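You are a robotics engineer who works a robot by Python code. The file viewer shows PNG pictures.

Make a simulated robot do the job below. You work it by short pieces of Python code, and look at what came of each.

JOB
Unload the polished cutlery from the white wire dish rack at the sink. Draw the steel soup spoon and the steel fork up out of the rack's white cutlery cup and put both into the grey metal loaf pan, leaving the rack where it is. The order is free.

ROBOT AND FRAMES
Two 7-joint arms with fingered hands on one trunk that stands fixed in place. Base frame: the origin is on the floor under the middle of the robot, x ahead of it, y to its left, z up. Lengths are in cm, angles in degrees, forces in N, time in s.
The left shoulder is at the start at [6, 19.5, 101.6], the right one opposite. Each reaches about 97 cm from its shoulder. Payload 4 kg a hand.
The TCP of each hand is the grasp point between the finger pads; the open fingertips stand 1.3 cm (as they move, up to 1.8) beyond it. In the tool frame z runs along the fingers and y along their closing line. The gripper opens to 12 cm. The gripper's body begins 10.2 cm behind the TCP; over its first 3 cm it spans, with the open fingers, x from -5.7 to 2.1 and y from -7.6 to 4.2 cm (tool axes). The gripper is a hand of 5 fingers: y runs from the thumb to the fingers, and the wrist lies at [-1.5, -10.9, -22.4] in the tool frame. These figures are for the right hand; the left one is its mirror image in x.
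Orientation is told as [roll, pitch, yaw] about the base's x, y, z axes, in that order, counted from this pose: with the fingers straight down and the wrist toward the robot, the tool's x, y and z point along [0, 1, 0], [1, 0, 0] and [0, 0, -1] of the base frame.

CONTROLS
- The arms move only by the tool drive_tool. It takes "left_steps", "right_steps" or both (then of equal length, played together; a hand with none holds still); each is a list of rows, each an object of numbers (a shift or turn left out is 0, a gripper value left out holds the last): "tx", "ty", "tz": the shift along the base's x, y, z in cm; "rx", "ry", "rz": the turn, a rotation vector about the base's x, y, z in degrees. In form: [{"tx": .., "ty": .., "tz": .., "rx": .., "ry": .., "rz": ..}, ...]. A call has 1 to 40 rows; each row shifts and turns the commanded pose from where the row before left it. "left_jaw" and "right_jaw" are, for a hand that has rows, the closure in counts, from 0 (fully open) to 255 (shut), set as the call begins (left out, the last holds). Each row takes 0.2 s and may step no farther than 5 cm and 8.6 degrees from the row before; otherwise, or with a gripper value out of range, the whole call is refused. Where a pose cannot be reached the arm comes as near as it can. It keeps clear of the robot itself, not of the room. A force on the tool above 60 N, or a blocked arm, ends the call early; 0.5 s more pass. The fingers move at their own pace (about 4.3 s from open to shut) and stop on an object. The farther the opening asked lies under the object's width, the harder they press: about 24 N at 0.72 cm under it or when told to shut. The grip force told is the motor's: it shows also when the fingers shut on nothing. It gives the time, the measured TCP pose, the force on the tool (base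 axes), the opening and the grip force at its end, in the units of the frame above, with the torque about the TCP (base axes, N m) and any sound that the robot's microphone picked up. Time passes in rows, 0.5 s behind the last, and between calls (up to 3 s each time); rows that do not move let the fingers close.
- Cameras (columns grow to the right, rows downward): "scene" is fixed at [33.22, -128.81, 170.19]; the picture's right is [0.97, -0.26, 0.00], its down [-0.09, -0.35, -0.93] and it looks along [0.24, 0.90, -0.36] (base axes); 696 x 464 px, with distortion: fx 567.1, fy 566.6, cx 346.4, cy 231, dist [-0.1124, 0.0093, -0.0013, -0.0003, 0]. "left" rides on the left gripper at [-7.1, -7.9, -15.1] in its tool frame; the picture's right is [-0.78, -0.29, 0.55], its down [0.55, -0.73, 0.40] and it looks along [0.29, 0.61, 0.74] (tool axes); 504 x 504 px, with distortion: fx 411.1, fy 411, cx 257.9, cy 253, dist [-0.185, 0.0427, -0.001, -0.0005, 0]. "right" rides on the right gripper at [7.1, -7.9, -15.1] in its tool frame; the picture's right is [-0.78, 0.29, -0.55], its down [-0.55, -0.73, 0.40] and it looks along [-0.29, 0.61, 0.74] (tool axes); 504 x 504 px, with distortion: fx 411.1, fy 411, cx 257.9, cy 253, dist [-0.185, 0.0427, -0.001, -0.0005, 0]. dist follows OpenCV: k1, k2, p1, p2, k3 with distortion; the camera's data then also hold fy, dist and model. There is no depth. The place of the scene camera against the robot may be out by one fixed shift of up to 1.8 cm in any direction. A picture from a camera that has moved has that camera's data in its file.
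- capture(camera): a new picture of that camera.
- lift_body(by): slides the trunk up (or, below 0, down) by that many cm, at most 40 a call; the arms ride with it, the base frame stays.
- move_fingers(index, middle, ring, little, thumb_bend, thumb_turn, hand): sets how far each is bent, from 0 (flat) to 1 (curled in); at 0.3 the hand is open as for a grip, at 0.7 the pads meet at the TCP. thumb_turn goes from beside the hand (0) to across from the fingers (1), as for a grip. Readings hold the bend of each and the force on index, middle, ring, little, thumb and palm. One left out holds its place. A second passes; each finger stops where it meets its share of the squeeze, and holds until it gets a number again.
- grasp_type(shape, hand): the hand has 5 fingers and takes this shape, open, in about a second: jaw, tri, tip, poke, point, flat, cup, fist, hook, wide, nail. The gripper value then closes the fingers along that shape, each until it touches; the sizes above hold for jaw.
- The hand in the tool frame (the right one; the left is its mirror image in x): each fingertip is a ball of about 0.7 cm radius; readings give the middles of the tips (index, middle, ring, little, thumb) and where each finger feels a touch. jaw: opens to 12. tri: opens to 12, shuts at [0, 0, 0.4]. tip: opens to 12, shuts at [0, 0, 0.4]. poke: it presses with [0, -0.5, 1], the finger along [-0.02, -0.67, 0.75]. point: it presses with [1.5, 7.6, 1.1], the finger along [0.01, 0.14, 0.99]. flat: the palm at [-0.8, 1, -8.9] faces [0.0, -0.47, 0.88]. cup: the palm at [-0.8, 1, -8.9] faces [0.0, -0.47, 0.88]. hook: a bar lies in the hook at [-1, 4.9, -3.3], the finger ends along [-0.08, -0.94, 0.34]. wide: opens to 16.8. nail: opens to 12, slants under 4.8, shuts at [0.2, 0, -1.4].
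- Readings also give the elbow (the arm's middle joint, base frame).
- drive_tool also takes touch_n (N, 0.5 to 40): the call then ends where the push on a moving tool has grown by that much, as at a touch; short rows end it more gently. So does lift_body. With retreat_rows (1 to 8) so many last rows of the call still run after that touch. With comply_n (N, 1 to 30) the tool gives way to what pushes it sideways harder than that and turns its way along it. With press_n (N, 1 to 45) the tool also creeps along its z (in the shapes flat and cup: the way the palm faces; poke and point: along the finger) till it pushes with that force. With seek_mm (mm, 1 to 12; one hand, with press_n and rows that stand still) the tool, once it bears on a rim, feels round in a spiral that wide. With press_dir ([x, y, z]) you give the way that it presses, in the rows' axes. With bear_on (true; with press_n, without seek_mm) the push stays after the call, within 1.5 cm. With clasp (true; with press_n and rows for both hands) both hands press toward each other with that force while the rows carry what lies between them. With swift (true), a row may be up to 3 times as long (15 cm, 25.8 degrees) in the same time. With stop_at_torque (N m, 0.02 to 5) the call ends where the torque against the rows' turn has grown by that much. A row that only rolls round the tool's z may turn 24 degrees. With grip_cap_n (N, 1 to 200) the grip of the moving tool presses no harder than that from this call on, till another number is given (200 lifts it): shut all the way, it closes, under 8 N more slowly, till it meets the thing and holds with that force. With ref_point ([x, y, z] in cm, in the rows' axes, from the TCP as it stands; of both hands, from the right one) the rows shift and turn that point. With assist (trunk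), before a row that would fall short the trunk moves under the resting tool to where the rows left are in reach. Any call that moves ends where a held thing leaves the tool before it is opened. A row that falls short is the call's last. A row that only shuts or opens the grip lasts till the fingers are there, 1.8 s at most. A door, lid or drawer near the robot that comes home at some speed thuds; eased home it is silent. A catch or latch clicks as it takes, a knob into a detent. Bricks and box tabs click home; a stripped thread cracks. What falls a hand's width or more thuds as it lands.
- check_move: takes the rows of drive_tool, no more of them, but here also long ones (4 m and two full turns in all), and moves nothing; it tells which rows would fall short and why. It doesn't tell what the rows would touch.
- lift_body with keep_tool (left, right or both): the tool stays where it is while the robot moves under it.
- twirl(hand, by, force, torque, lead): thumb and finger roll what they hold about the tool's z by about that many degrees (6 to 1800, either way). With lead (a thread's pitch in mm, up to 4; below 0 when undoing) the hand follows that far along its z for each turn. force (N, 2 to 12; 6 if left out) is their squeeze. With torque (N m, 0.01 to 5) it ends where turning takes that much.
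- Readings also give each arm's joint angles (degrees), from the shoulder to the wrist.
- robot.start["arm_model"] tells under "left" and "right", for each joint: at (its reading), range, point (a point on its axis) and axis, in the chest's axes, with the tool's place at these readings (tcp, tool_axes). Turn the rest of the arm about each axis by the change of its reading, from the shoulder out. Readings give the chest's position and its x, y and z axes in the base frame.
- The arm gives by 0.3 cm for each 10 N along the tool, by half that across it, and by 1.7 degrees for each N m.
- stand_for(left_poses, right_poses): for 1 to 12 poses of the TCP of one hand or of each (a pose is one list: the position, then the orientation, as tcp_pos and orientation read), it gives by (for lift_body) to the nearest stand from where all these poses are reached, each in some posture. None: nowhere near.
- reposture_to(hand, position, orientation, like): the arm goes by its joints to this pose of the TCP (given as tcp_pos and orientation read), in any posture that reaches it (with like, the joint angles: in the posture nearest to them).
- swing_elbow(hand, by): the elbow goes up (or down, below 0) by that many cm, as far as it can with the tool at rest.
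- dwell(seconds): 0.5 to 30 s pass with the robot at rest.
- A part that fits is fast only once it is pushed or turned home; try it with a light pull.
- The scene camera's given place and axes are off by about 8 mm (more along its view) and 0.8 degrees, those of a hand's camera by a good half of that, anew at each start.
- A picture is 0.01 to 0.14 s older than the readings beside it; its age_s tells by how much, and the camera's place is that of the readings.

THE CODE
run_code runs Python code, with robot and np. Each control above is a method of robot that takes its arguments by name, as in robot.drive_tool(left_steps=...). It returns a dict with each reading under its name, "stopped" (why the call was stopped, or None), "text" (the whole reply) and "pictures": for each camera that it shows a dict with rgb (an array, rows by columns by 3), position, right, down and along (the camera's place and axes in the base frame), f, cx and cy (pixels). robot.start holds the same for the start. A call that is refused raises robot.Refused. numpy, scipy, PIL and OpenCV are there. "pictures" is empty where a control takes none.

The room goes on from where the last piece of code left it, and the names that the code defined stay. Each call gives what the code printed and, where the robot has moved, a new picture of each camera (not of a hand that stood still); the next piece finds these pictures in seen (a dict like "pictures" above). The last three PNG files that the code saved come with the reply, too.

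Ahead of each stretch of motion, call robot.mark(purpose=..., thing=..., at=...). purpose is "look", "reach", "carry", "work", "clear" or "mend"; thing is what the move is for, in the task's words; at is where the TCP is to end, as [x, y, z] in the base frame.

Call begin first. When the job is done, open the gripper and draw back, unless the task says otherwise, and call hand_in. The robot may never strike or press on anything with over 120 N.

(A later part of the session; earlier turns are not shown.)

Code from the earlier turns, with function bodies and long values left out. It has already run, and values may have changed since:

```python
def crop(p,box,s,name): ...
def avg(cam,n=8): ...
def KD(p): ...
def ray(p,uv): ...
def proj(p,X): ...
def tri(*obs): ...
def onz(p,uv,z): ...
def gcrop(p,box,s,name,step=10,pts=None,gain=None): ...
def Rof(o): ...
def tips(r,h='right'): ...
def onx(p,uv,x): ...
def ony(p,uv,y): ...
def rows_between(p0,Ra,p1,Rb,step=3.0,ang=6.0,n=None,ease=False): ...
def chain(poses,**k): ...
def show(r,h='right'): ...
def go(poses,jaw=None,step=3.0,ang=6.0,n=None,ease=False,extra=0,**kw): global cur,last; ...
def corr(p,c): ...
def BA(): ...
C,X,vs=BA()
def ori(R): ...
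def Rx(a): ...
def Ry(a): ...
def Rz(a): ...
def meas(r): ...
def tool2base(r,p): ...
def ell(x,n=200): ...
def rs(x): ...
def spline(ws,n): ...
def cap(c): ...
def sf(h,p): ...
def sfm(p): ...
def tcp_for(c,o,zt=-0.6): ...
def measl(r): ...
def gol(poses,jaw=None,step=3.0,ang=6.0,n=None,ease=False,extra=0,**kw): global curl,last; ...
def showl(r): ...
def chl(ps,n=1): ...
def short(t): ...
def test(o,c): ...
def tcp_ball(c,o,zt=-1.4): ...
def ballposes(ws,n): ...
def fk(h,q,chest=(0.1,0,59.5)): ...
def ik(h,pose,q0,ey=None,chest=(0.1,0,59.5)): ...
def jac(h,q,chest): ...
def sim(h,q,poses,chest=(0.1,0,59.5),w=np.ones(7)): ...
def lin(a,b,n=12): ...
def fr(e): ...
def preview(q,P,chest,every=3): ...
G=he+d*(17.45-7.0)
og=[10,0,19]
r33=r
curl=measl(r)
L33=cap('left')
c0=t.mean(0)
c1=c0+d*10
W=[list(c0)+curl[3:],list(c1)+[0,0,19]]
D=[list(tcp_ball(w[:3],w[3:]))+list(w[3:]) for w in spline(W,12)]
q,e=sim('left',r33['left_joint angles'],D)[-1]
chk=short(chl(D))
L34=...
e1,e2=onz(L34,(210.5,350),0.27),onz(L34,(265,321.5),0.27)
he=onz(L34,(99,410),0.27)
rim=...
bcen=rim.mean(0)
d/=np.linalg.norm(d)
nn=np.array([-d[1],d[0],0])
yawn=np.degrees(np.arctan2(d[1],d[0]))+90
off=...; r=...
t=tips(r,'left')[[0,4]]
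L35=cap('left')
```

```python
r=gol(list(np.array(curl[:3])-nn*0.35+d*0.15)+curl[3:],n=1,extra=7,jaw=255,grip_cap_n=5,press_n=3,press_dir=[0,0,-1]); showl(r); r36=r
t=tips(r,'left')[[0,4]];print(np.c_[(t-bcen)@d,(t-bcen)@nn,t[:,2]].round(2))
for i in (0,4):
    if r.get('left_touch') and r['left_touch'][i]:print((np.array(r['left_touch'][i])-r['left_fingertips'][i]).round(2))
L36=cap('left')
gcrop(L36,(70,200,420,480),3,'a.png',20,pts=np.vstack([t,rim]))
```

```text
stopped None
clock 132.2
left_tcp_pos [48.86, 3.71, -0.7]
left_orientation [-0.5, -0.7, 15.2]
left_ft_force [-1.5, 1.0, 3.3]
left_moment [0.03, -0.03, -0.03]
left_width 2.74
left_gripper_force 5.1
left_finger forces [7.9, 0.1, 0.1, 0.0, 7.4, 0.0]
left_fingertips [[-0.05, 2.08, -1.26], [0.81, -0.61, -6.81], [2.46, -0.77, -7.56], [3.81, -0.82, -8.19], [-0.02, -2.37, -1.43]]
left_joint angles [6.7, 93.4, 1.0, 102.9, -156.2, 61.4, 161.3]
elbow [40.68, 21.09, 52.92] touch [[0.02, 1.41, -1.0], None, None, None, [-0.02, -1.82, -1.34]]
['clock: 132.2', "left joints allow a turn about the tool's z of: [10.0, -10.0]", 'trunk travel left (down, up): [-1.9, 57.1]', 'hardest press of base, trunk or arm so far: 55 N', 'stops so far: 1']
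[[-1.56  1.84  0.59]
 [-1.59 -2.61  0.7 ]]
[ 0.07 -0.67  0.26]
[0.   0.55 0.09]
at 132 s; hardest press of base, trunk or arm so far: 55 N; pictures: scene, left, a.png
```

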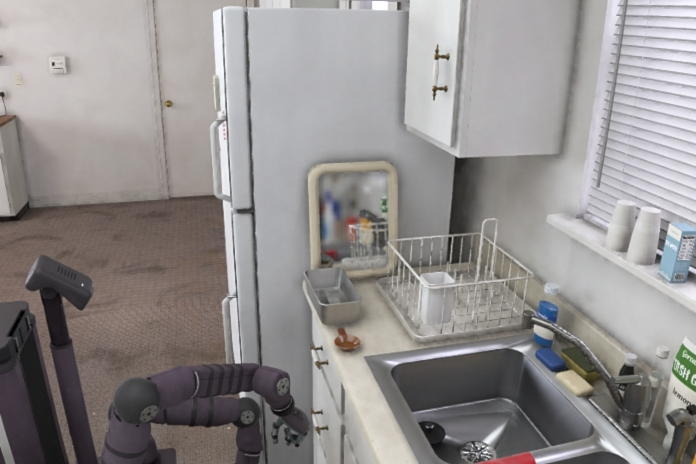

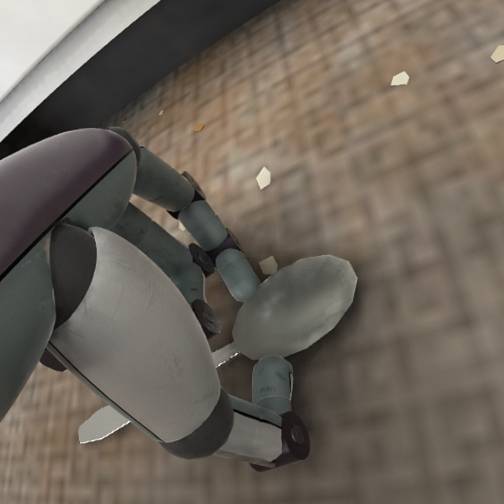

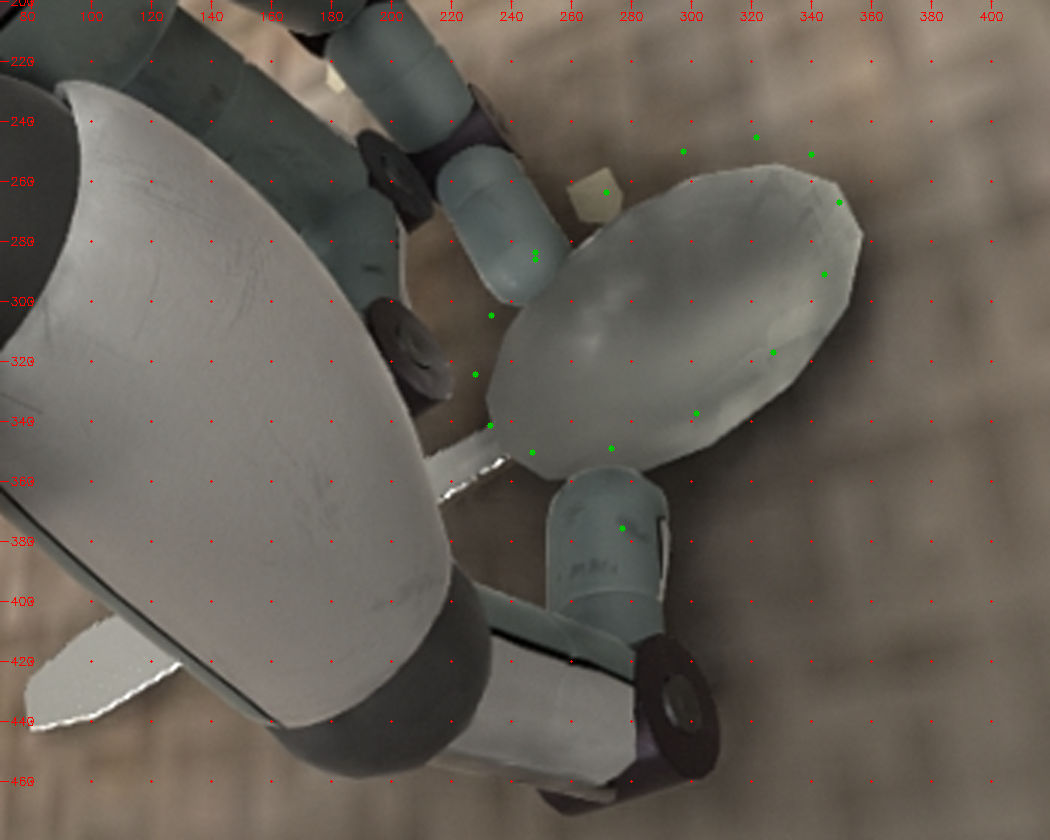

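```python
robot.mark(purpose='carry',thing='steel soup spoon',at=[69.5,10,92])
curl=measl(r36)
r=gol([curl[0],curl[1],curl[2]+4]+curl[3:],n=5); showl(r); r37=r
La=cap('left')
gcrop(La,(50,230,400,480),3,'a.png',20)
if not r['stopped']:
    r=robot.dwell(seconds=2); showl(r); r38=r
    Lb=cap('left')
    gcrop(Lb,(50,230,400,480),3,'b.png',20)
    df=np.abs(La['rgb'].astype(int)-Lb['rgb'].astype(int)).clip(0,50)*5
    gcrop({'rgb':df.astype(np.uint8)},(50,230,400,480),3,'c.png',20)
```

```text
stopped None
clock 133.7
left_tcp_pos [48.95, 3.81, 3.27]
left_orientation [-0.4, -0.7, 15.2]
left_ft_force [-0.7, -0.5, 0.2]
left_moment [0.01, 0.0, 0.02]
left_width 2.67
left_gripper_force 4.8
left_finger forces [5.7, 0.0, 0.1, 0.0, 5.5, 0.0]
left_fingertips [[-0.14, 2.03, -1.18], [0.78, -0.51, -6.75], [2.44, -0.64, -7.65], [3.81, -0.82, -8.19], [-0.02, -2.37, -1.43]]
left_joint angles [6.3, 87.8, 2.7, 109.6, -154.6, 63.0, 160.2]
elbow [40.94, 21.93, 56.16] touch [[-0.08, 1.67, -1.12], None, None, None, [-0.03, -1.64, -1.2]]
['clock: 133.7', "left joints allow a turn about the tool's z of: [10.0, 0.0]", 'trunk travel left (down, up): [-1.9, 57.1]', 'hardest press of base, trunk or arm so far: 55 N', 'stops so far: 1']
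stopped None
clock 135.7
left_tcp_pos [48.95, 3.8, 3.26]
left_orientation [-0.4, -0.6, 15.2]
left_ft_force [-0.1, 0.2, -0.7]
left_moment [0.0, 0.0, -0.04]
left_width 2.67
left_gripper_force 5.2
left_finger forces [5.7, 0.0, 0.0, 0.0, 5.4, 0.1]
left_fingertips [[-0.14, 2.03, -1.18], [0.78, -0.51, -6.75], [2.44, -0.64, -7.65], [3.81, -0.82, -8.19], [-0.02, -2.37, -1.43]]
left_joint angles [6.3, 87.8, 2.7, 109.6, -154.6, 62.9, 160.2]
elbow [40.94, 21.93, 56.16] touch [[0.01, 1.69, -1.03], None, None, None, [0.05, -1.61, -1.24]]
['clock: 135.7', 'trunk travel left (down, up): [-1.9, 57.1]', 'hardest press of base, trunk or arm so far: 55 N', 'stops so far: 1']
at 136 s; hardest press of base, trunk or arm so far: 55 N; pictures: scene, left, a.png, b.png, c.png
```

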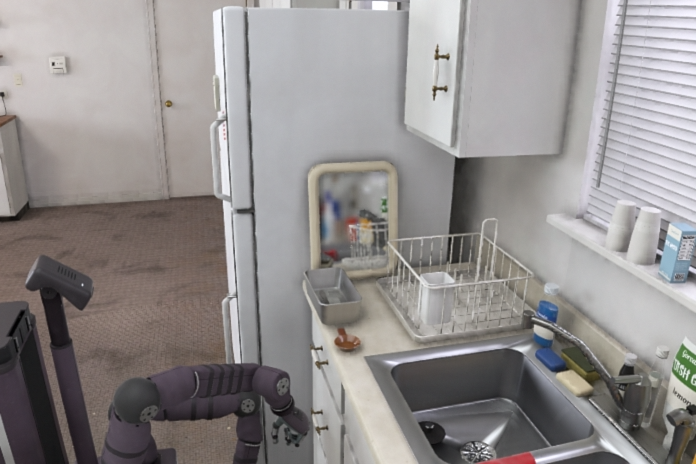

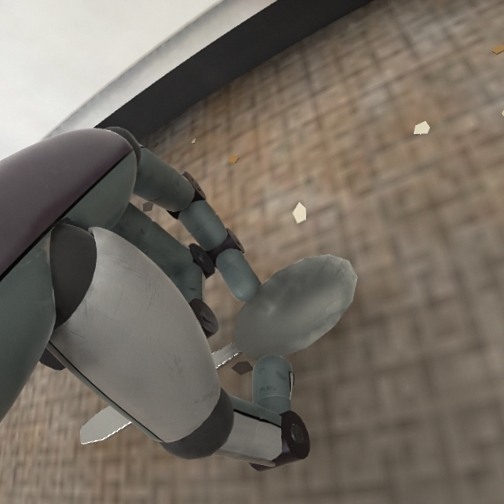

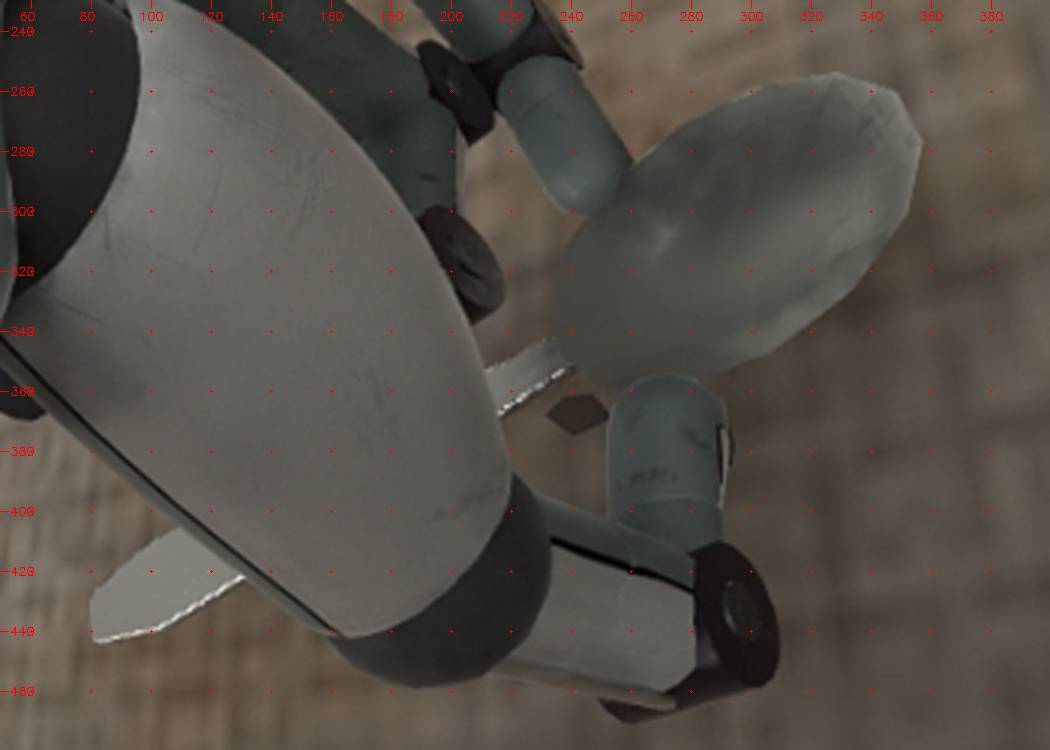

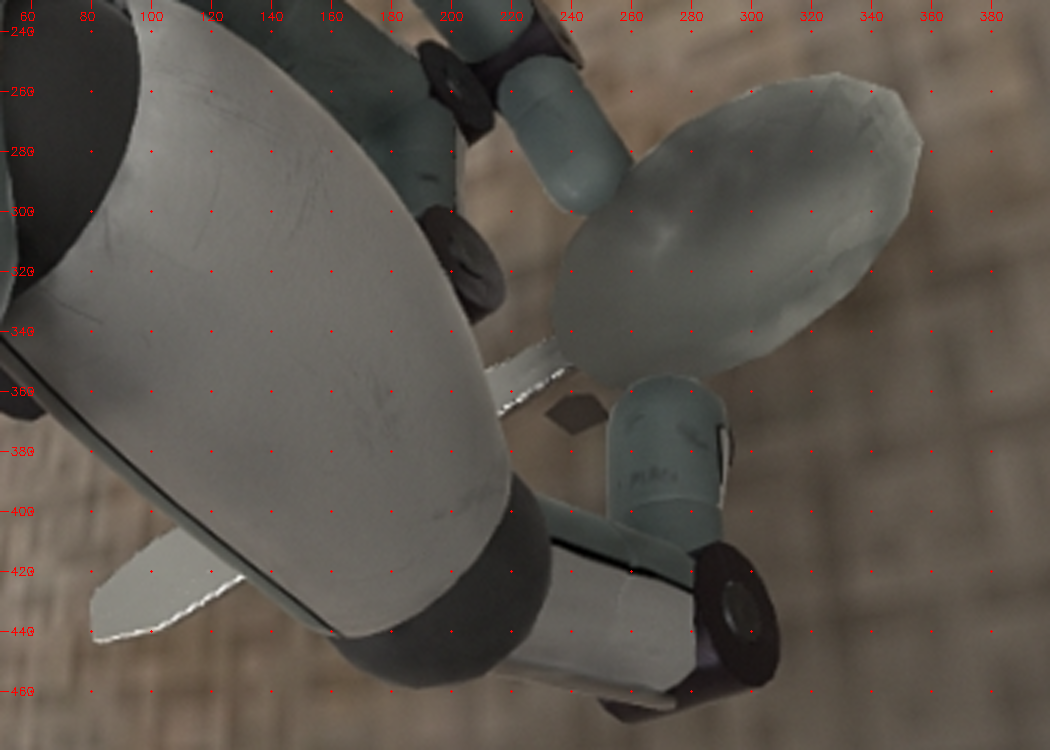

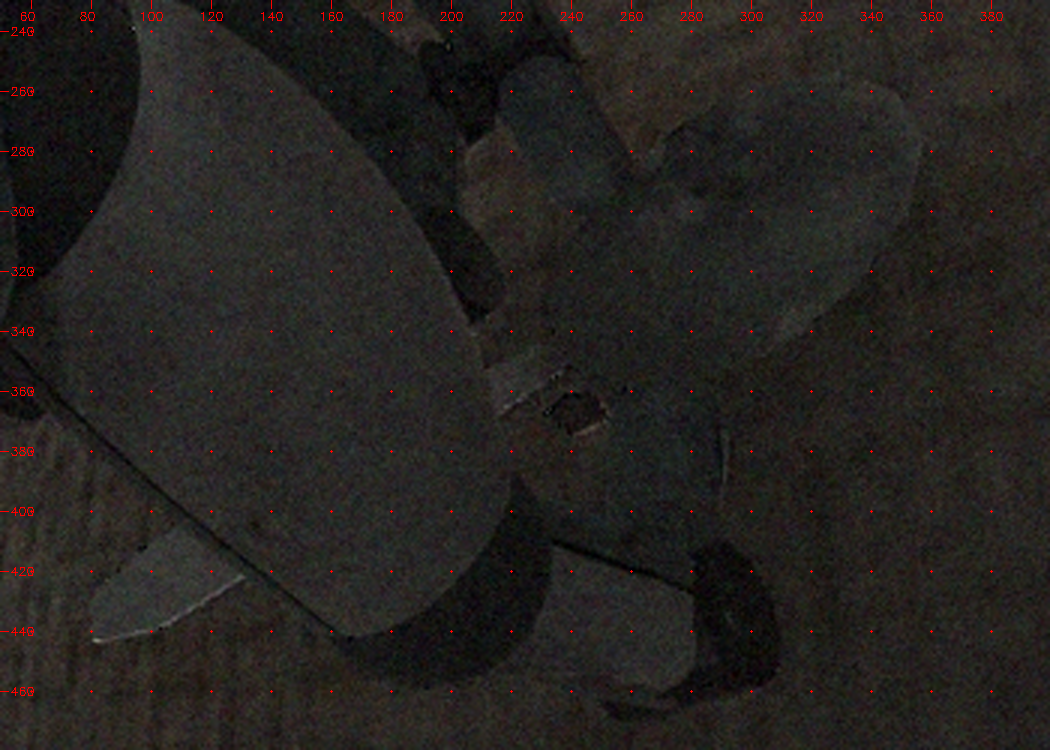

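```python
curl=measl(r38)
cands={
'A':[curl,[49.5,1,14,0,0,17],[50,2,27,0,0,17],[51,12,40,0,0,12],[52.5,18,54,0,0,5],[55,18,63,0,0,2],[62,15,66,0,0,0],[68.5,10,63,0,0,0]],
'B':[curl,[49.5,3,14,8,0,17],[50,6,27,14,0,17],[51,15,40,12,0,12],[52.5,19,54,4,0,5],[55,18.5,63,0,0,2],[62,15,66,0,0,0],[68.5,10,63,0,0,0]],
'C':[curl,[49.5,1,14,6,0,15],[50.5,2,28,10,0,12],[51.5,13,40,8,0,8],[52.5,18,54,3,0,3],[55,18,63,0,0,1],[62,15,66,0,0,0],[68.5,10,63,0,0,0]]}
for k,w in cands.items():
    P=spline(w,39);print(k,short(chl(P)));preview(r38['left_joint angles'],P,r38['chest position'],3)
```

```text
A OK
[49.  2.  7. -0. -0. 16.] [   4.   84.    5.  113. -150.   64.  159.] [41. 22. 59.] 15.8
[49.  1. 11. -0. -0. 17.] [   2.   78.    9.  118. -144.   65.  157.] [41. 21. 63.] 16.0
[50.  1. 17.  0.  0. 17.] [   1.   70.   12.  125. -138.   64.  154.] [40. 22. 68.] 15.1
[50.  2. 25.  0.  0. 17.] [   1.   58.   17.  132. -131.   62.  149.] [38. 24. 75.] 14.0
[50.  4. 31.  0.  0. 16.] [   2.   46.   20.  137. -125.   58.  143.] [34. 27. 81.] 13.6
[51. 10. 37.  0.  0. 13.] [   9.   30.   21.  142. -124.   47.  133.] [27. 31. 86.] 15.0
[51. 15. 44.  0.  0. 10.] [  12.   16.   21.  143. -114.   35.  117.] [19. 32. 90.] 20.8
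[52. 18. 52.  0.  0.  6.] [ 11.   5.  22. 139. -89.  27.  89.] [12. 31. 93.] 26.9
[53. 18. 59.  0.  0.  3.] [  8.   0.  25. 129. -61.  33.  61.] [10. 31. 93.] 29.6
[56. 18. 64.  0.  0.  1.] [  7.   3.  27. 117. -51.  40.  49.] [11. 30. 93.] 28.1
[62. 15. 66.  0.  0.  0.] [  4.  13.  28. 104. -53.  46.  48.] [17. 30. 92.] 23.1
[66. 12. 65.  0.  0.  0.] [  1.  21.  28.  98. -57.  48.  51.] [22. 29. 90.] 20.1
[68. 10. 63.  0.  0.  0.] [ -1.  27.  27.  93. -61.  48.  53.] [25. 28. 89.] 18.7
B OK
[49.  3.  6.  2. -0. 16.] [   3.   84.    5.  113. -147.   64.  157.] [41. 21. 59.] 16.4
[49.  3. 11.  6. -0. 17.] [  -0.   79.    8.  117. -138.   65.  152.] [41. 20. 63.] 17.3
[50.  3. 17. 10.  0. 17.] [  -3.   71.   11.  122. -129.   66.  146.] [40. 20. 68.] 17.7
[50.  5. 23. 13.  0. 17.] [  -5.   61.   14.  128. -119.   67.  139.] [38. 21. 74.] 17.0
[50.  8. 30. 14.  0. 17.] [  -3.   49.   17.  134. -114.   64.  132.] [35. 24. 80.] 15.4
[51. 13. 37. 13.  0. 14.] [   3.   33.   18.  140. -114.   56.  122.] [28. 29. 86.] 15.8
[51. 17. 44. 10.  0. 10.] [   7.   18.   20.  141. -107.   45.  109.] [20. 31. 90.] 19.9
[52. 19. 51.  6.  0.  6.] [  9.   6.  21. 139. -90.  33.  88.] [13. 31. 93.] 26.2
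[53. 19. 59.  2.  0.  3.] [  8.   0.  24. 129. -62.  33.  62.] [10. 31. 93.] 29.6
[56. 18. 64.  0.  0.  1.] [  6.   3.  26. 118. -50.  39.  49.] [11. 30. 93.] 28.4
[62. 15. 66.  0.  0.  0.] [  3.  13.  28. 105. -53.  45.  48.] [17. 30. 92.] 23.3
[66. 12. 65.  0.  0.  0.] [  1.  21.  27.  98. -57.  48.  50.] [21. 29. 90.] 20.3
[69. 10. 63.  0.  0.  0.] [ -2.  27.  26.  93. -61.  48.  53.] [25. 28. 89.] 18.9
C OK
[49.  3.  6.  2. -0. 15.] [   3.   85.    5.  112. -148.   64.  157.] [41. 21. 59.] 16.6
[49.  1. 11.  5. -0. 15.] [  -1.   79.    8.  117. -139.   65.  152.] [41. 20. 63.] 17.8
[50.  1. 17.  7.  0. 15.] [  -3.   72.   12.  122. -131.   66.  147.] [40. 19. 68.] 17.9
[50.  1. 24.  9.  0. 13.] [  -5.   61.   15.  127. -123.   65.  139.] [38. 20. 74.] 17.3
[51.  3. 31. 10.  0. 11.] [  -4.   50.   19.  132. -117.   62.  132.] [35. 23. 80.] 16.1
[51. 10. 36.  9.  0.  9.] [   3.   35.   19.  139. -118.   53.  124.] [29. 29. 85.] 15.5
[52. 15. 43.  7.  0.  7.] [   8.   20.   20.  141. -112.   41.  111.] [21. 31. 90.] 19.2
[52. 18. 51.  4.  0.  4.] [  9.   7.  21. 139. -92.  31.  89.] [14. 31. 92.] 25.8
[53. 18. 58.  1.  0.  2.] [  7.   1.  25. 130. -63.  32.  62.] [10. 31. 93.] 29.4
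[56. 18. 64.  0.  0.  1.] [  6.   3.  26. 118. -50.  39.  48.] [11. 30. 93.] 28.5
[62. 15. 66.  0.  0.  0.] [  3.  13.  28. 105. -53.  45.  48.] [17. 30. 92.] 23.3
[66. 12. 65.  0.  0.  0.] [  1.  21.  27.  98. -57.  48.  50.] [22. 29. 90.] 20.3
[68. 10. 63.  0.  0.  0.] [ -2.  27.  26.  93. -61.  48.  53.] [25. 28. 89.] 18.9
at 136 s; hardest press of base, trunk or arm so far: 55 N; pictures: scene
```

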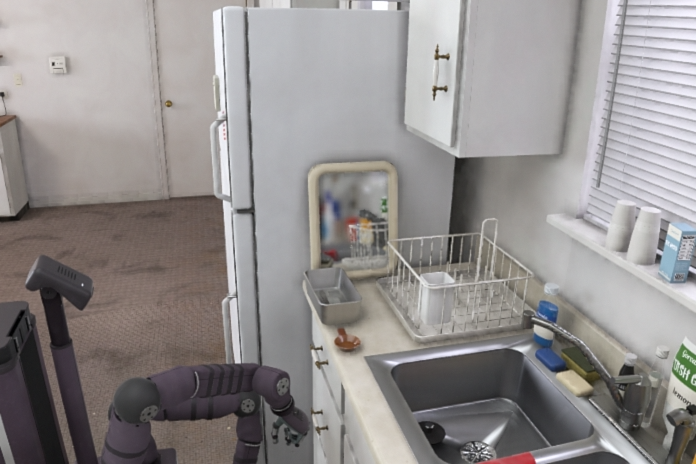

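```python
robot.mark(purpose='carry',thing='steel soup spoon',at=[68.5,10,92])
r=robot.lift_body(by=40); showl(r); r39=r
Lc=cap('left');gcrop(Lc,(50,230,400,480),2,'a.png',20)
ok=not r['stopped'] and abs(r['left_width']-2.67)<0.2 and r['left_finger forces'][0]>3
if ok:
    curl=measl(r)
    w=[curl]+[list(np.array(a,float)+[0,0,40,0,0,0]) for a in cands['B'][1:]]
    P=spline(w,39).tolist();chk=short(chl(P));print(chk)
    if chk=='OK':
        r=gol(P,n=1); showl(r); r40=r
        L40,V40,S40=cap('left'),cap('right'),cap('scene')
        gcrop(L40,(0,100,504,504),2,'b.png',50)
        gcrop(S40,(280,200,420,350),6,'c.png',20)
```

```text
stopped None
clock 140.9
left_tcp_pos [49.01, 3.84, 43.27]
left_orientation [-0.4, -0.6, 15.2]
left_ft_force [0.8, 0.4, -0.1]
left_moment [0.01, -0.04, 0.02]
left_width 2.69
left_gripper_force 5.3
left_finger forces [6.7, 0.0, 0.0, 0.0, 6.6, 0.0]
left_fingertips [[-0.02, 2.01, -1.23], [0.78, -0.51, -6.75], [2.44, -0.64, -7.65], [3.81, -0.82, -8.19], [-0.02, -2.37, -1.43]]
left_joint angles [5.8, 87.7, 2.2, 109.5, -154.6, 62.6, 160.7]
elbow [41.18, 21.91, 96.17] touch [[0.01, 1.53, -1.15], None, None, None, [-0.04, -1.79, -1.15]]
['clock: 140.9', 'trunk travel left (down, up): [-41.9, 17.1]', 'hardest press of base, trunk or arm so far: 55 N', 'stops so far: 1']
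OK
stopped None
clock 149.8
left_tcp_pos [68.35, 10.02, 102.97]
left_orientation [0.2, -0.1, 0.0]
left_ft_force [-0.7, 0.3, -0.7]
left_moment [0.02, -0.03, -0.01]
left_width 2.69
left_gripper_force 4.9
left_finger forces [6.6, 0.0, 0.1, 0.1, 6.5, 0.0]
left_fingertips [[-0.02, 2.01, -1.23], [0.78, -0.51, -6.75], [2.44, -0.64, -7.65], [3.81, -0.82, -8.19], [-0.02, -2.37, -1.43]]
left_joint angles [-3.7, 25.9, 23.8, 94.0, -59.6, 47.1, 53.0]
elbow [24.18, 27.34, 128.95] touch [[0.13, 1.53, -1.02], None, None, None, [-0.04, -1.8, -1.18]]
['clock: 149.8', "left joints allow a turn about the tool's z of: [100.0, -90.0]", 'trunk travel left (down, up): [-41.9, 17.1]', 'hardest press of base, trunk or arm so far: 55 N', 'stops so far: 1']
at 150 s; hardest press of base, trunk or arm so far: 55 N; pictures: scene, right, left, a.png, b.png, c.png
```

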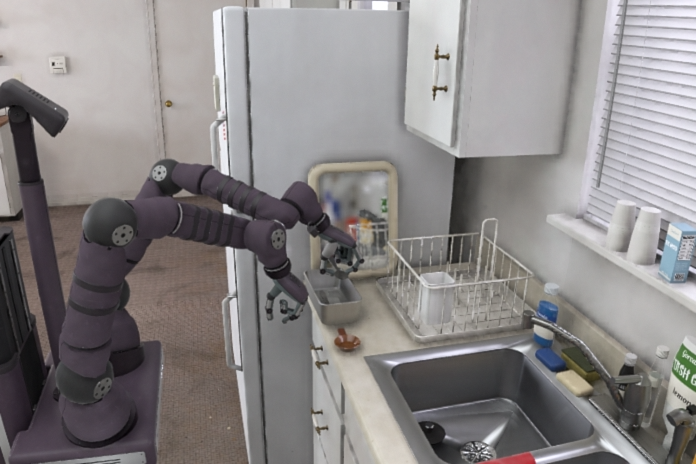

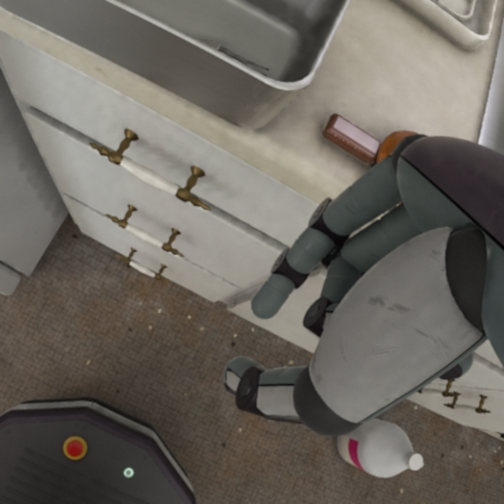

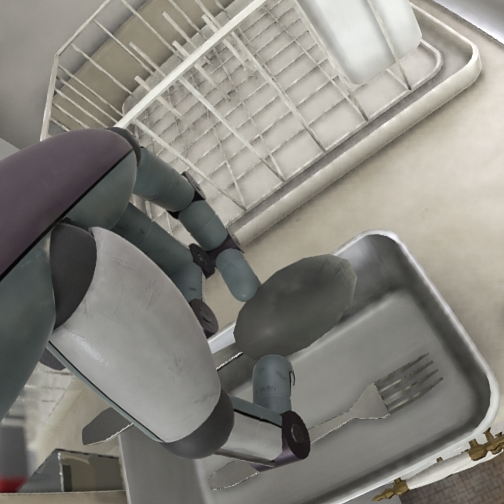

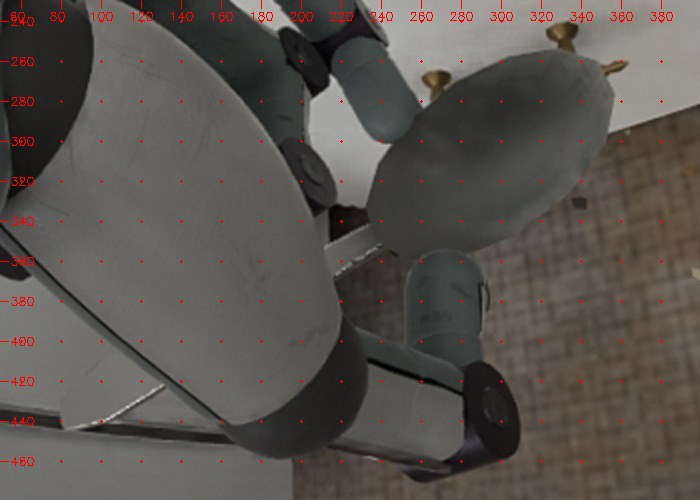

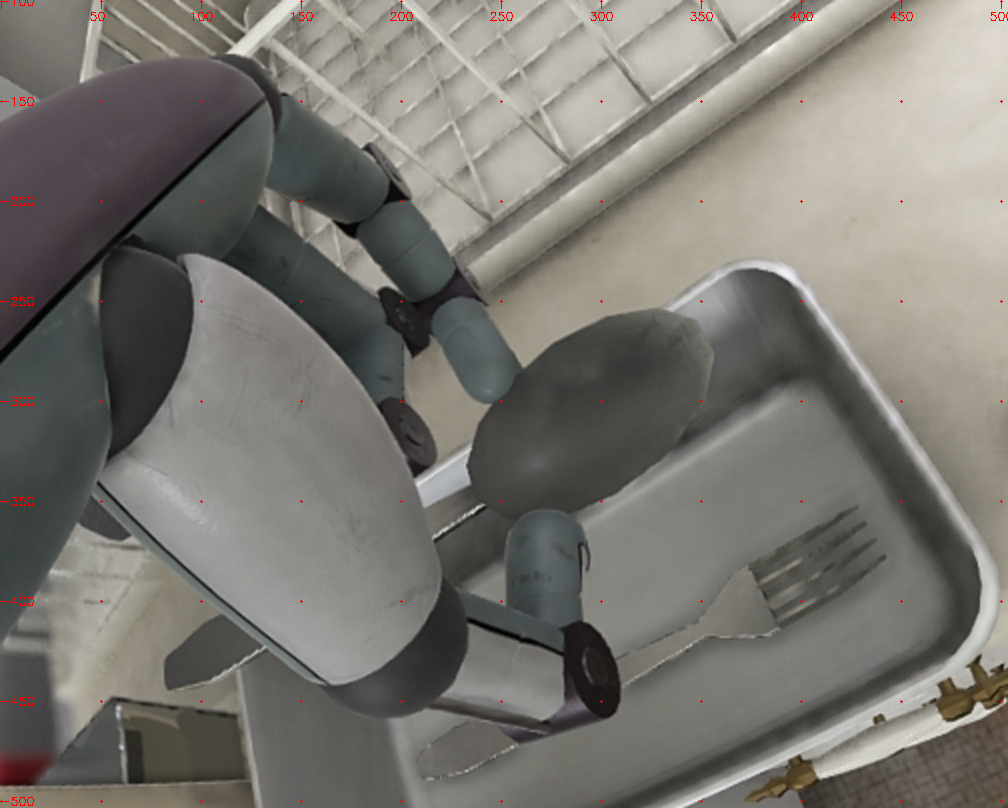

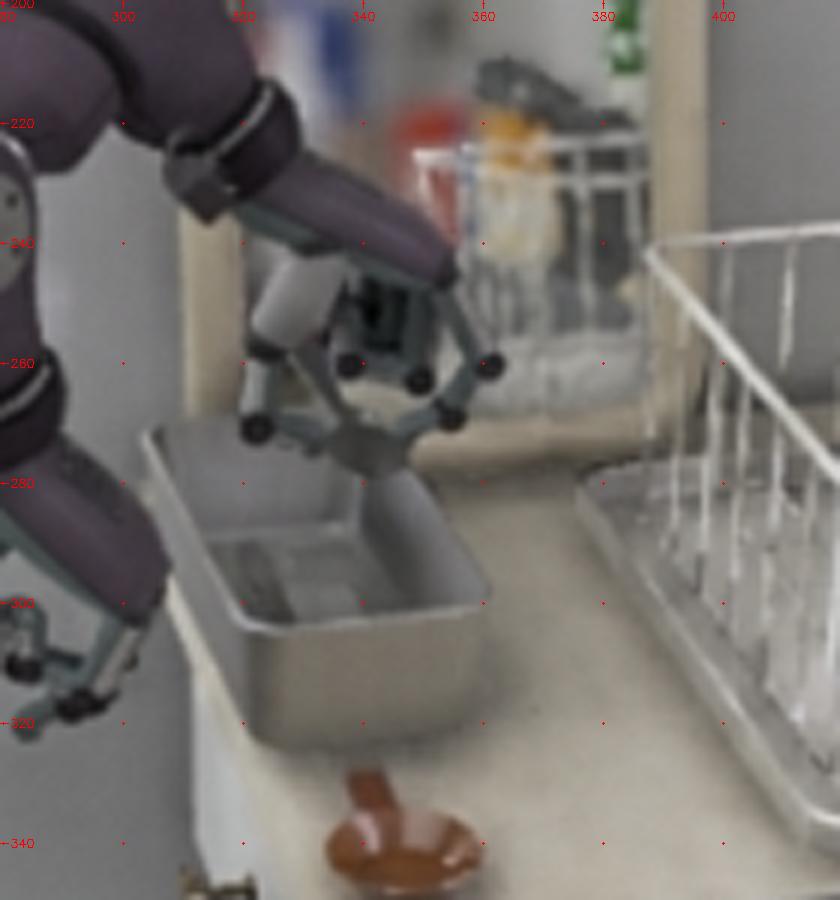

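```python
S40=corr(avg('scene',3),C[0])
gcrop(S40,(300,220,380,290),12,'a.png',10,pts=tips(r40,'left')[[0,4]])
T=np.array(r40['left_tcp_pos']);print(proj(S40,tips(r40,'left')[[0,4]]).round(1))
J={'tIP':((322.3,270.5),9.6,0.8),'tMCP':((324.5,256.5),9.3,1.15),'tmid':((327,250),9.3,1.5),'tbase':((331,244),9.5,1.7),'iDIP':((354.7,269),9.3,0.75),'iPIP':((361.2,260.3),9.0,0.8),'iMCP':((352,245),9,1.1)}
circ={}
for k,(uv,y,rad) in J.items():
    q=ony(S40,uv,y)-T;circ[k]=(q[0],q[2],rad);print(k,q.round(2))
print('IP tri',tri((S40,(322.3,270.5)),(L40,(297,435)))[0]-T,'DIP tri',tri((S40,(354.7,269)),(L40,(233,240)))[0]-T,'PIP tri',tri((S40,(361.2,260.3)),(L40,(193,183)))[0]-T)
print('rim',[onz(L40,uv,98.2).tolist() for uv in [(345,243),(220,340),(450,323),(420,478),(470,442),(122,480)]])
print('floor',[onz(L40,uv,91.85).tolist() for uv in [(300,350),(390,292),(440,345),(440,442),(350,485),(207,480)]])
print('fork',[onz(L40,uv,92.1).tolist() for uv in [(435,366),(380,398),(211,482)]])
```

```text
[[346.3 271.4]
 [330.7 272.3]]
tIP [-4.79 -0.42  2.41]
tMCP [-4.25 -0.72  6.6 ]
tmid [-3.57 -0.72  8.43]
tbase [-2.44 -0.52  9.97]
iDIP [ 4.2  -0.72  2.07]
iPIP [ 5.9  -1.02  4.64]
iMCP [ 3.22 -1.02  9.38]
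IP tri [-4.91 -0.68  2.52] DIP tri [ 4.24 -0.59  2.01] PIP tri [ 5.95 -0.9   4.63]
rim [[73.6, 5.95, 98.2], [72.61, 15.79, 98.2], [66.48, 3.4, 98.2], [60.91, 7.92, 98.2], [61.38, 5.25, 98.2], [67.1, 26.48, 98.2]]
floor [[72.15, 13.43, 91.85], [72.43, 5.74, 91.85], [67.56, 4.67, 91.85], [62.47, 7.42, 91.85], [62.37, 13.62, 91.85], [66.42, 24.35, 91.85]]
fork [[66.51, 5.55, 92.1], [66.39, 9.51, 92.1], [66.11, 23.83, 92.1]]
at 150 s; hardest press of base, trunk or arm so far: 55 N; pictures: a.png
```

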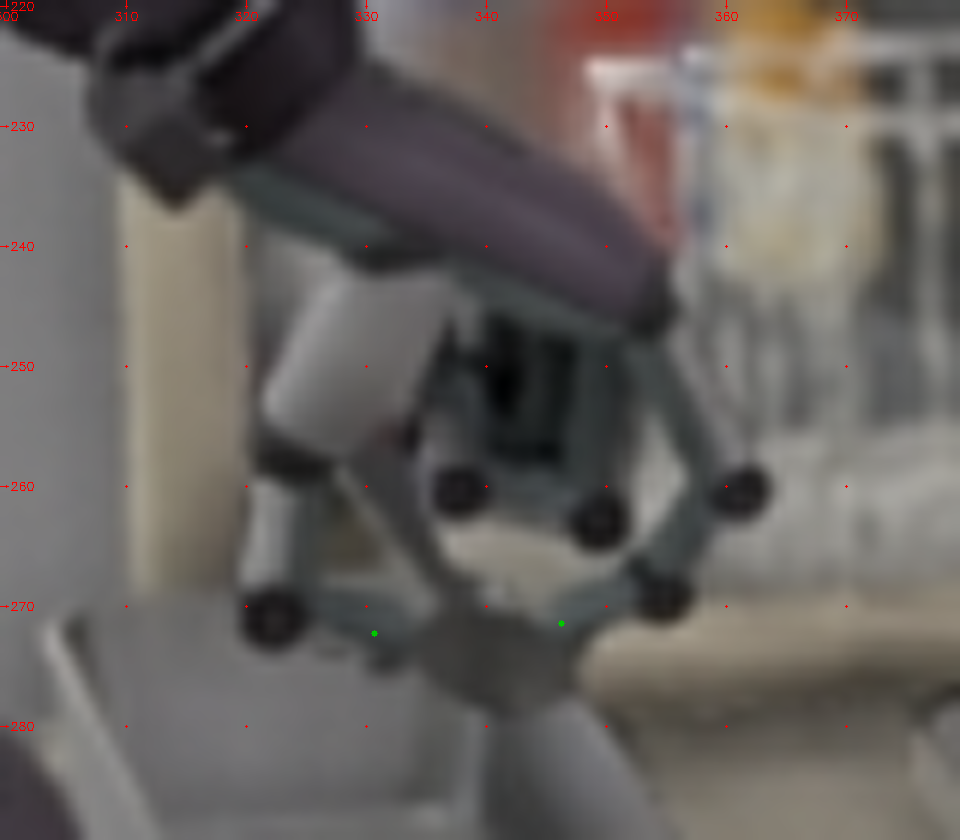

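```python
def hand(op):
    Jp=[(-2.37-op,1.43,.75),(-4.87-op*.75,2.48,.8),(-4.25-op*.4,6.6,1.15),(-3.57-op*.25,8.43,1.5),(-2.44,9.97,1.7)]
    Ip=[(2.0+op,1.25,.75),(4.22+op*.9,2.03,.75),(5.93+op*.6,4.63,.8),(3.22,9.38,1.1)]
    o=[]
    for L in (Jp,Ip):
        for a,b in zip(L[:-1],L[1:]):o+=list(np.linspace(a,b,6))
    return np.array(o)
wall=np.vstack([np.linspace((61.2,98.3),(62.4,91.9),40),np.linspace((62.4,92.2),(67.6,92.2),30),np.linspace((67.6,91.9),(72.3,91.9),30),np.linspace((72.3,91.9),(73.25,98.3),40)])
def clear(x,z,p,op):
    H=hand(op);c,s=np.cos(np.radians(p)),np.sin(np.radians(p))
    X=x+H[:,0]*c+H[:,1]*s;Z=z-H[:,0]*s+H[:,1]*c
    if ((Z<98.2)&((X<61.3)|(X>73.2))).any():return -1
    return (np.hypot(X[:,None]-wall[:,0],Z[:,None]-wall[:,1]).min(1)-H[:,2]).min()
for z in (92,92.5,93,93.5,94,94.5,95):
    b=max((min(clear(x,z,p,0.35),clear(x,z,p,0)),x,p) for x in np.arange(66,71,.1) for p in range(-36,5,2))
    print(z,np.round(b,2))
```

```text
92 [ -0.42  68.2  -16.  ]
92.5 [ -0.26  68.9  -22.  ]
93 [ -0.18  68.9  -22.  ]
93.5 [ -0.07  68.7  -20.  ]
94 [ 4.00e-02  6.83e+01 -1.60e+01]
94.5 [  0.15  68.5  -18.  ]
95 [  0.27  68.5  -18.  ]
at 150 s; hardest press of base, trunk or arm so far: 55 N; pictures: none, as the robot has not moved
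```

```python
curl=measl(r40);cur=meas(r40)
op=[0,-18,20]
def clear3(x,z,p,yaw,opn):
    H=hand(opn);c,s=np.cos(np.radians(p)),np.sin(np.radians(p))
    X=x+(H[:,0]*c+H[:,1]*s)*np.cos(np.radians(yaw))+0.75*np.sin(np.radians(yaw));Z=z-H[:,0]*s+H[:,1]*c
    if ((Z<98.2)&((X<61.3)|(X>73.2))).any():return -1
    return (np.hypot(X[:,None]-wall[:,0],Z[:,None]-wall[:,1]).min(1)-H[:,2]).min()
b=max((clear3(x,93.2,-18,20,0.35),x) for x in np.arange(66,71,.05));print(b);xp=float(b[1])
PL=spline([curl,[68.3,10.1,102,0,-5,6],[xp,10.4,97.5]+op],14).tolist()
PR=spline([cur,[49,-19,106,0,8,0]],11).tolist();PR+= [PR[-1]]*3
rl,rr=chain([curl]+PL,n=1),chain([cur]+PR,n=1)
preview(r40['left_joint angles'],PL+[[xp,10.4,93.2]+op],r40['chest position'],5)
chk=robot.check_move(left_steps=rl+[dict(tz=-4.3)],right_steps=rr+[dict(tz=0.0)])['text'];print(chk)
if chk.startswith('every'):
    robot.mark(purpose='carry',thing='steel soup spoon',at=[xp,10.4,93.2])
    r=robot.drive_tool(left_steps=rl,right_steps=rr,right_jaw=0);curl=measl(r);cur=meas(r);print(r['stopped'],curl,r['left_finger forces'])
    if not r['stopped']:
        r=gol([xp,10.4,93.2]+op,n=6,touch_n=3)
    showl(r);r41=r
    S41=cap('scene');gcrop(S41,(280,220,400,350),7,'a.png',20)
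```

```text
(np.float64(0.1621500052097724), np.float64(68.14999999999988))
[ 68.  10. 102.   0.  -7.   8.] [ -8.  24.  17. 103. -75.  42.  75.] [ 23.  27. 130.] 20.5
[ 68.  10.  99.   0. -15.  17.] [-11.  24.  11. 112. -95.  45. 103.] [ 23.  26. 130.] 21.0
[ 68.  10.  93.   0. -18.  20.] [ -11.   29.    8.  117. -110.   49.  120.] [ 26.  25. 129.] 20.0
every row is in reach
left fingertips at the last pose, as now bent (base frame): [[69.6, 10.8, 95.2], [65.5, 10.2, 99.6], [64.5, 11.6, 100.3], [63.8, 12.8, 100.8], [65.7, 9.4, 93.9]]
right fingertips at the last pose, as now bent (base frame): [[50.8, -19.0, 105.2], [49.0, -19.8, 111.6], [49.0, -21.4, 112.6], [49.0, -22.8, 113.5], [47.1, -19.0, 105.8]]
None [68.14, 10.38, 97.59, 0.0, -18.0, 19.5] [6.6, 0.0, 0.1, 0.1, 6.6, 0.0]
stopped stopped in row 6 (left hand): the force on the tool changed by as much as was asked; the commanded pose now lies on the row's line, as far along as the tool got
clock 155.7
left_tcp_pos [68.19, 10.14, 94.62]
left_orientation [0.0, -17.8, 20.0]
left_ft_force [-1.0, 0.4, 1.2]
left_moment [0.01, 0.02, 0.03]
left_width 2.71
left_gripper_force 4.6
left_finger forces [6.6, 0.0, 0.1, 0.0, 6.6, 0.0]
left_fingertips [[-0.02, 2.01, -1.23], [0.78, -0.51, -6.75], [2.44, -0.64, -7.65], [3.81, -0.82, -8.19], [-0.02, -2.37, -1.43]]
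left_joint angles [-11.3, 27.2, 8.9, 116.2, -107.3, 48.7, 117.6]
elbow [24.82, 25.62, 129.19] touch [[0.12, 1.49, -0.94], None, None, None, [0.03, -1.79, -1.25]]
['clock: 155.7', "left joints allow a turn about the tool's z of: [360.0, -130.0]", 'trunk travel left (down, up): [-41.9, 17.1]', 'hardest press of base, trunk or arm so far: 55 N', 'stops so far: 1', "stopped in row 6 (left hand): the force on the tool changed by as much as was asked; the commanded pose now lies on the row's line, as far along as the tool got"]
at 156 s; hardest press of base, trunk or arm so far: 55 N; pictures: scene, right, left, a.png
```

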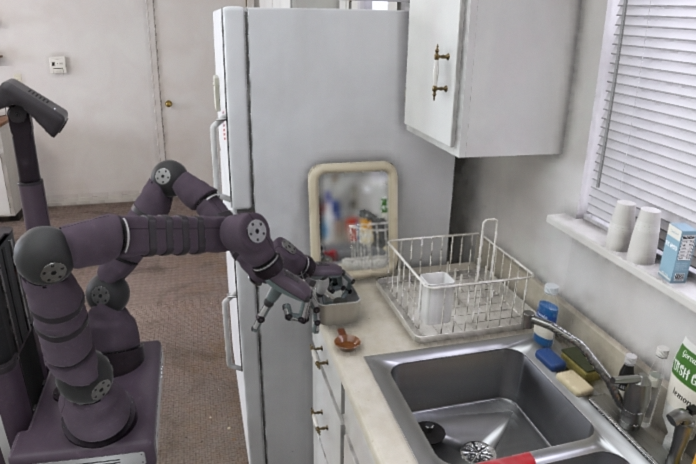

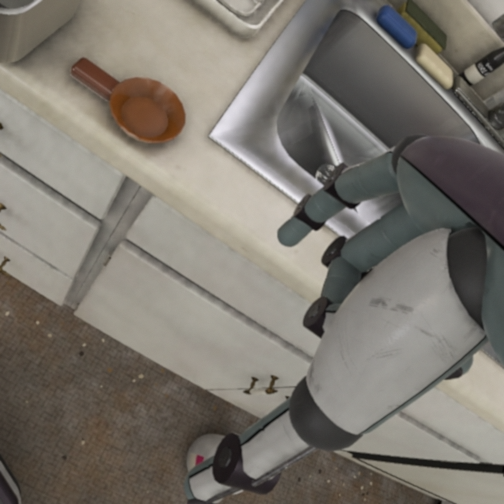

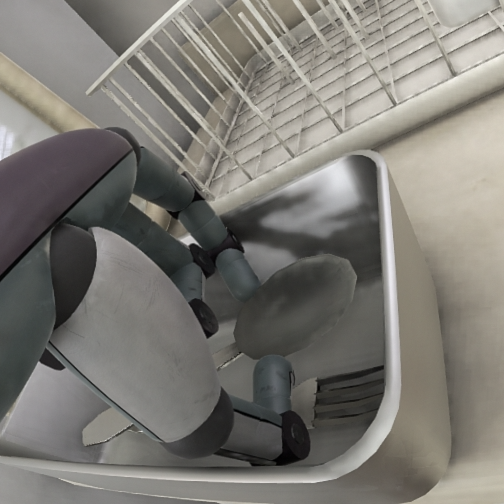

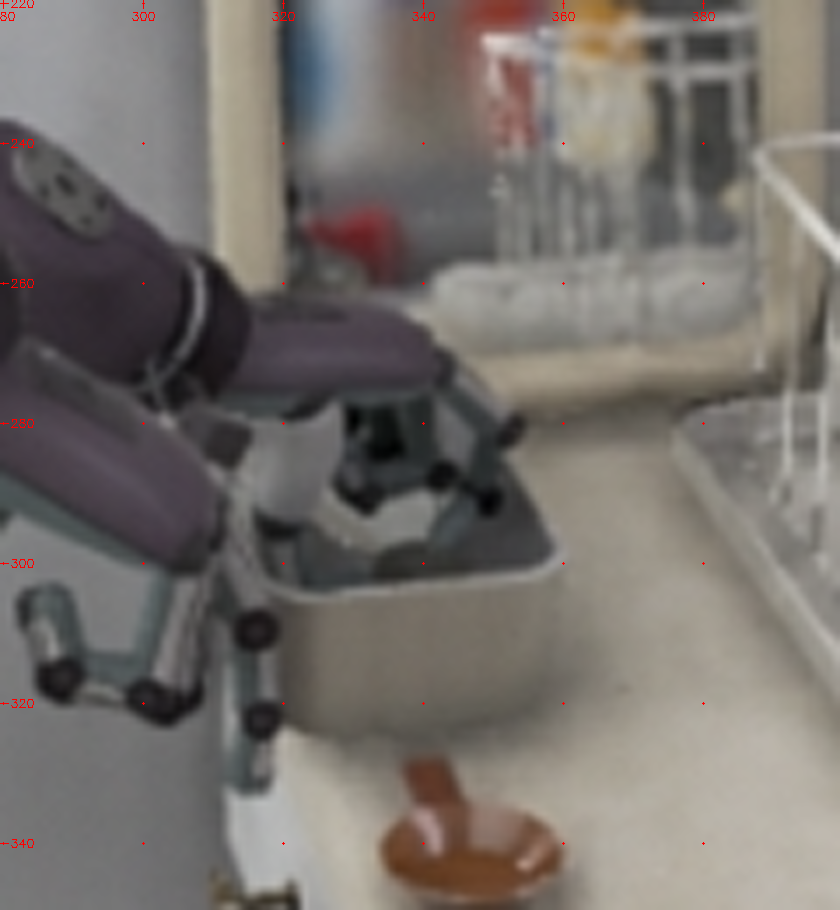

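```python
L41=cap('left');S41=corr(avg('scene',3),C[0])
rimline=np.array([[61.05,y,98.2] for y in np.arange(6,25,2)]+[[73.4,y,98.2] for y in np.arange(6,25,2)]+[[x,3.3,98.2] for x in np.arange(63,73,2)])
gcrop(L41,(0,120,504,504),2,'a.png',50,pts=rimline)
a=np.hstack([S40['rgb'][285:335,335:375],S41['rgb'][285:335,335:375]]);gcrop({'rgb':a},(0,0,80,50),12,'b.png',10)
print([onz(L41,uv,98.2).tolist() for uv in [(100,469),(280,475),(392,330),(290,182)]])
```

```text
[[61.22, 14.27, 98.2], [61.25, 6.13, 98.2], [64.68, 3.25, 98.2], [73.46, 7.66, 98.2]]
at 158 s; hardest press of base, trunk or arm so far: 55 N; pictures: a.png, b.png
```

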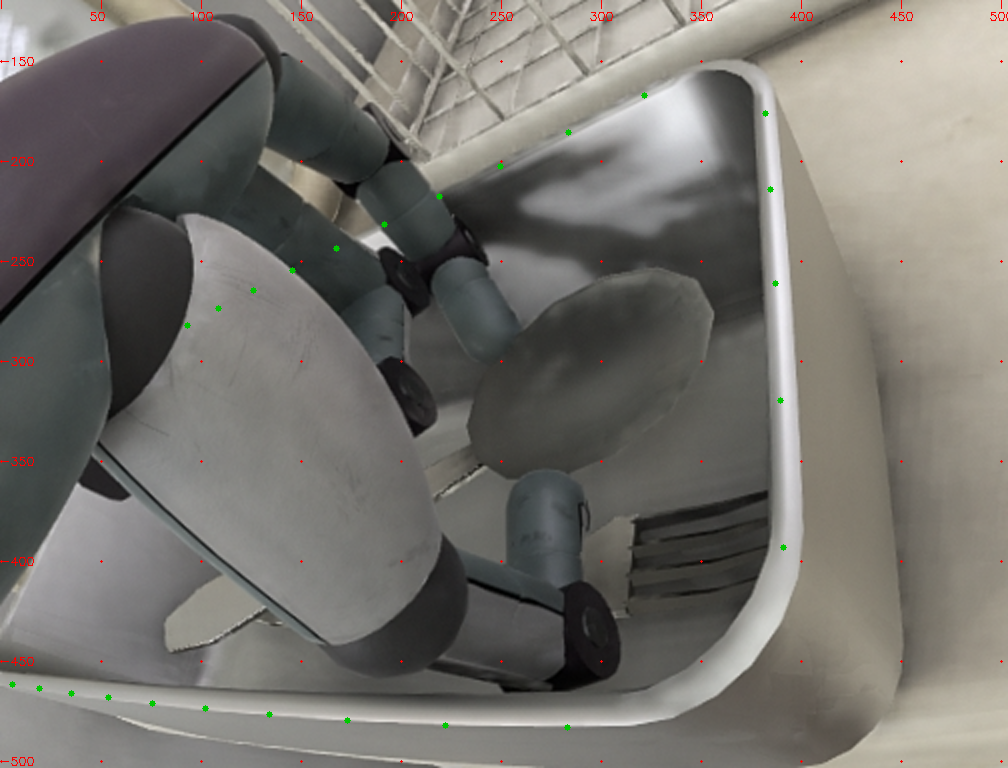

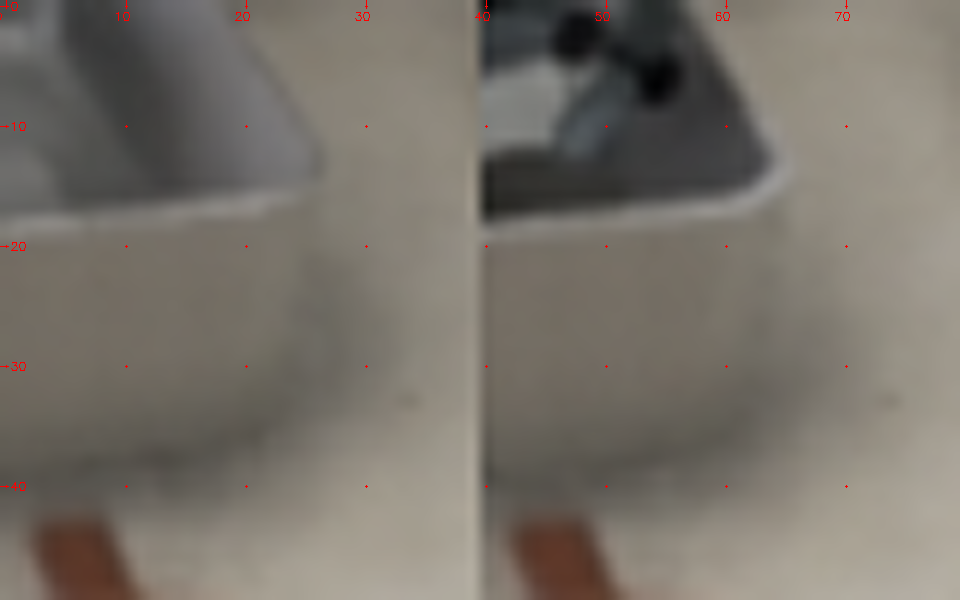

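```python
r=gol([68.5,10.3,93.9]+op,n=2,touch_n=3); print(r['stopped'],r['left_tcp_pos'],r['left_ft_force'])
robot.mark(purpose='clear',thing='steel soup spoon',at=[54,18,112])
r=gol(curl,n=1,jaw=176); showl(r); r42=r
L42=cap('left');gcrop(L42,(0,120,504,504),2,'a.png',50)
```

```text
None [68.51, 10.5, 94.01] [-1.7, 0.3, 0.3]
stopped None
clock 162.3
left_tcp_pos [68.54, 10.45, 93.96]
left_orientation [0.0, -18.1, 20.1]
left_ft_force [-0.1, -1.3, 0.3]
left_moment [0.01, -0.05, 0.06]
left_width 3.89
left_gripper_force 0.1
left_finger forces [5.0, 0.0, 0.0, 0.0, 4.7, 0.1]
left_fingertips [[-0.03, 2.43, -1.3], [0.78, -0.51, -6.75], [2.44, -0.64, -7.65], [3.81, -0.82, -8.19], [0.0, -2.8, -1.36]]
left_joint angles [-10.9, 28.0, 8.5, 116.1, -108.7, 48.6, 118.8]
elbow [25.43, 25.42, 128.53] touch [[-0.22, 5.81, -2.85], None, None, None, [1.05, -5.11, -6.35]]
['clock: 162.3', "left joints allow a turn about the tool's z of: [360.0, -130.0]", 'trunk travel left (down, up): [-41.9, 17.1]', 'hardest press of base, trunk or arm so far: 55 N', 'stops so far: 1']
at 162 s; hardest press of base, trunk or arm so far: 55 N; pictures: scene, left, a.png
```

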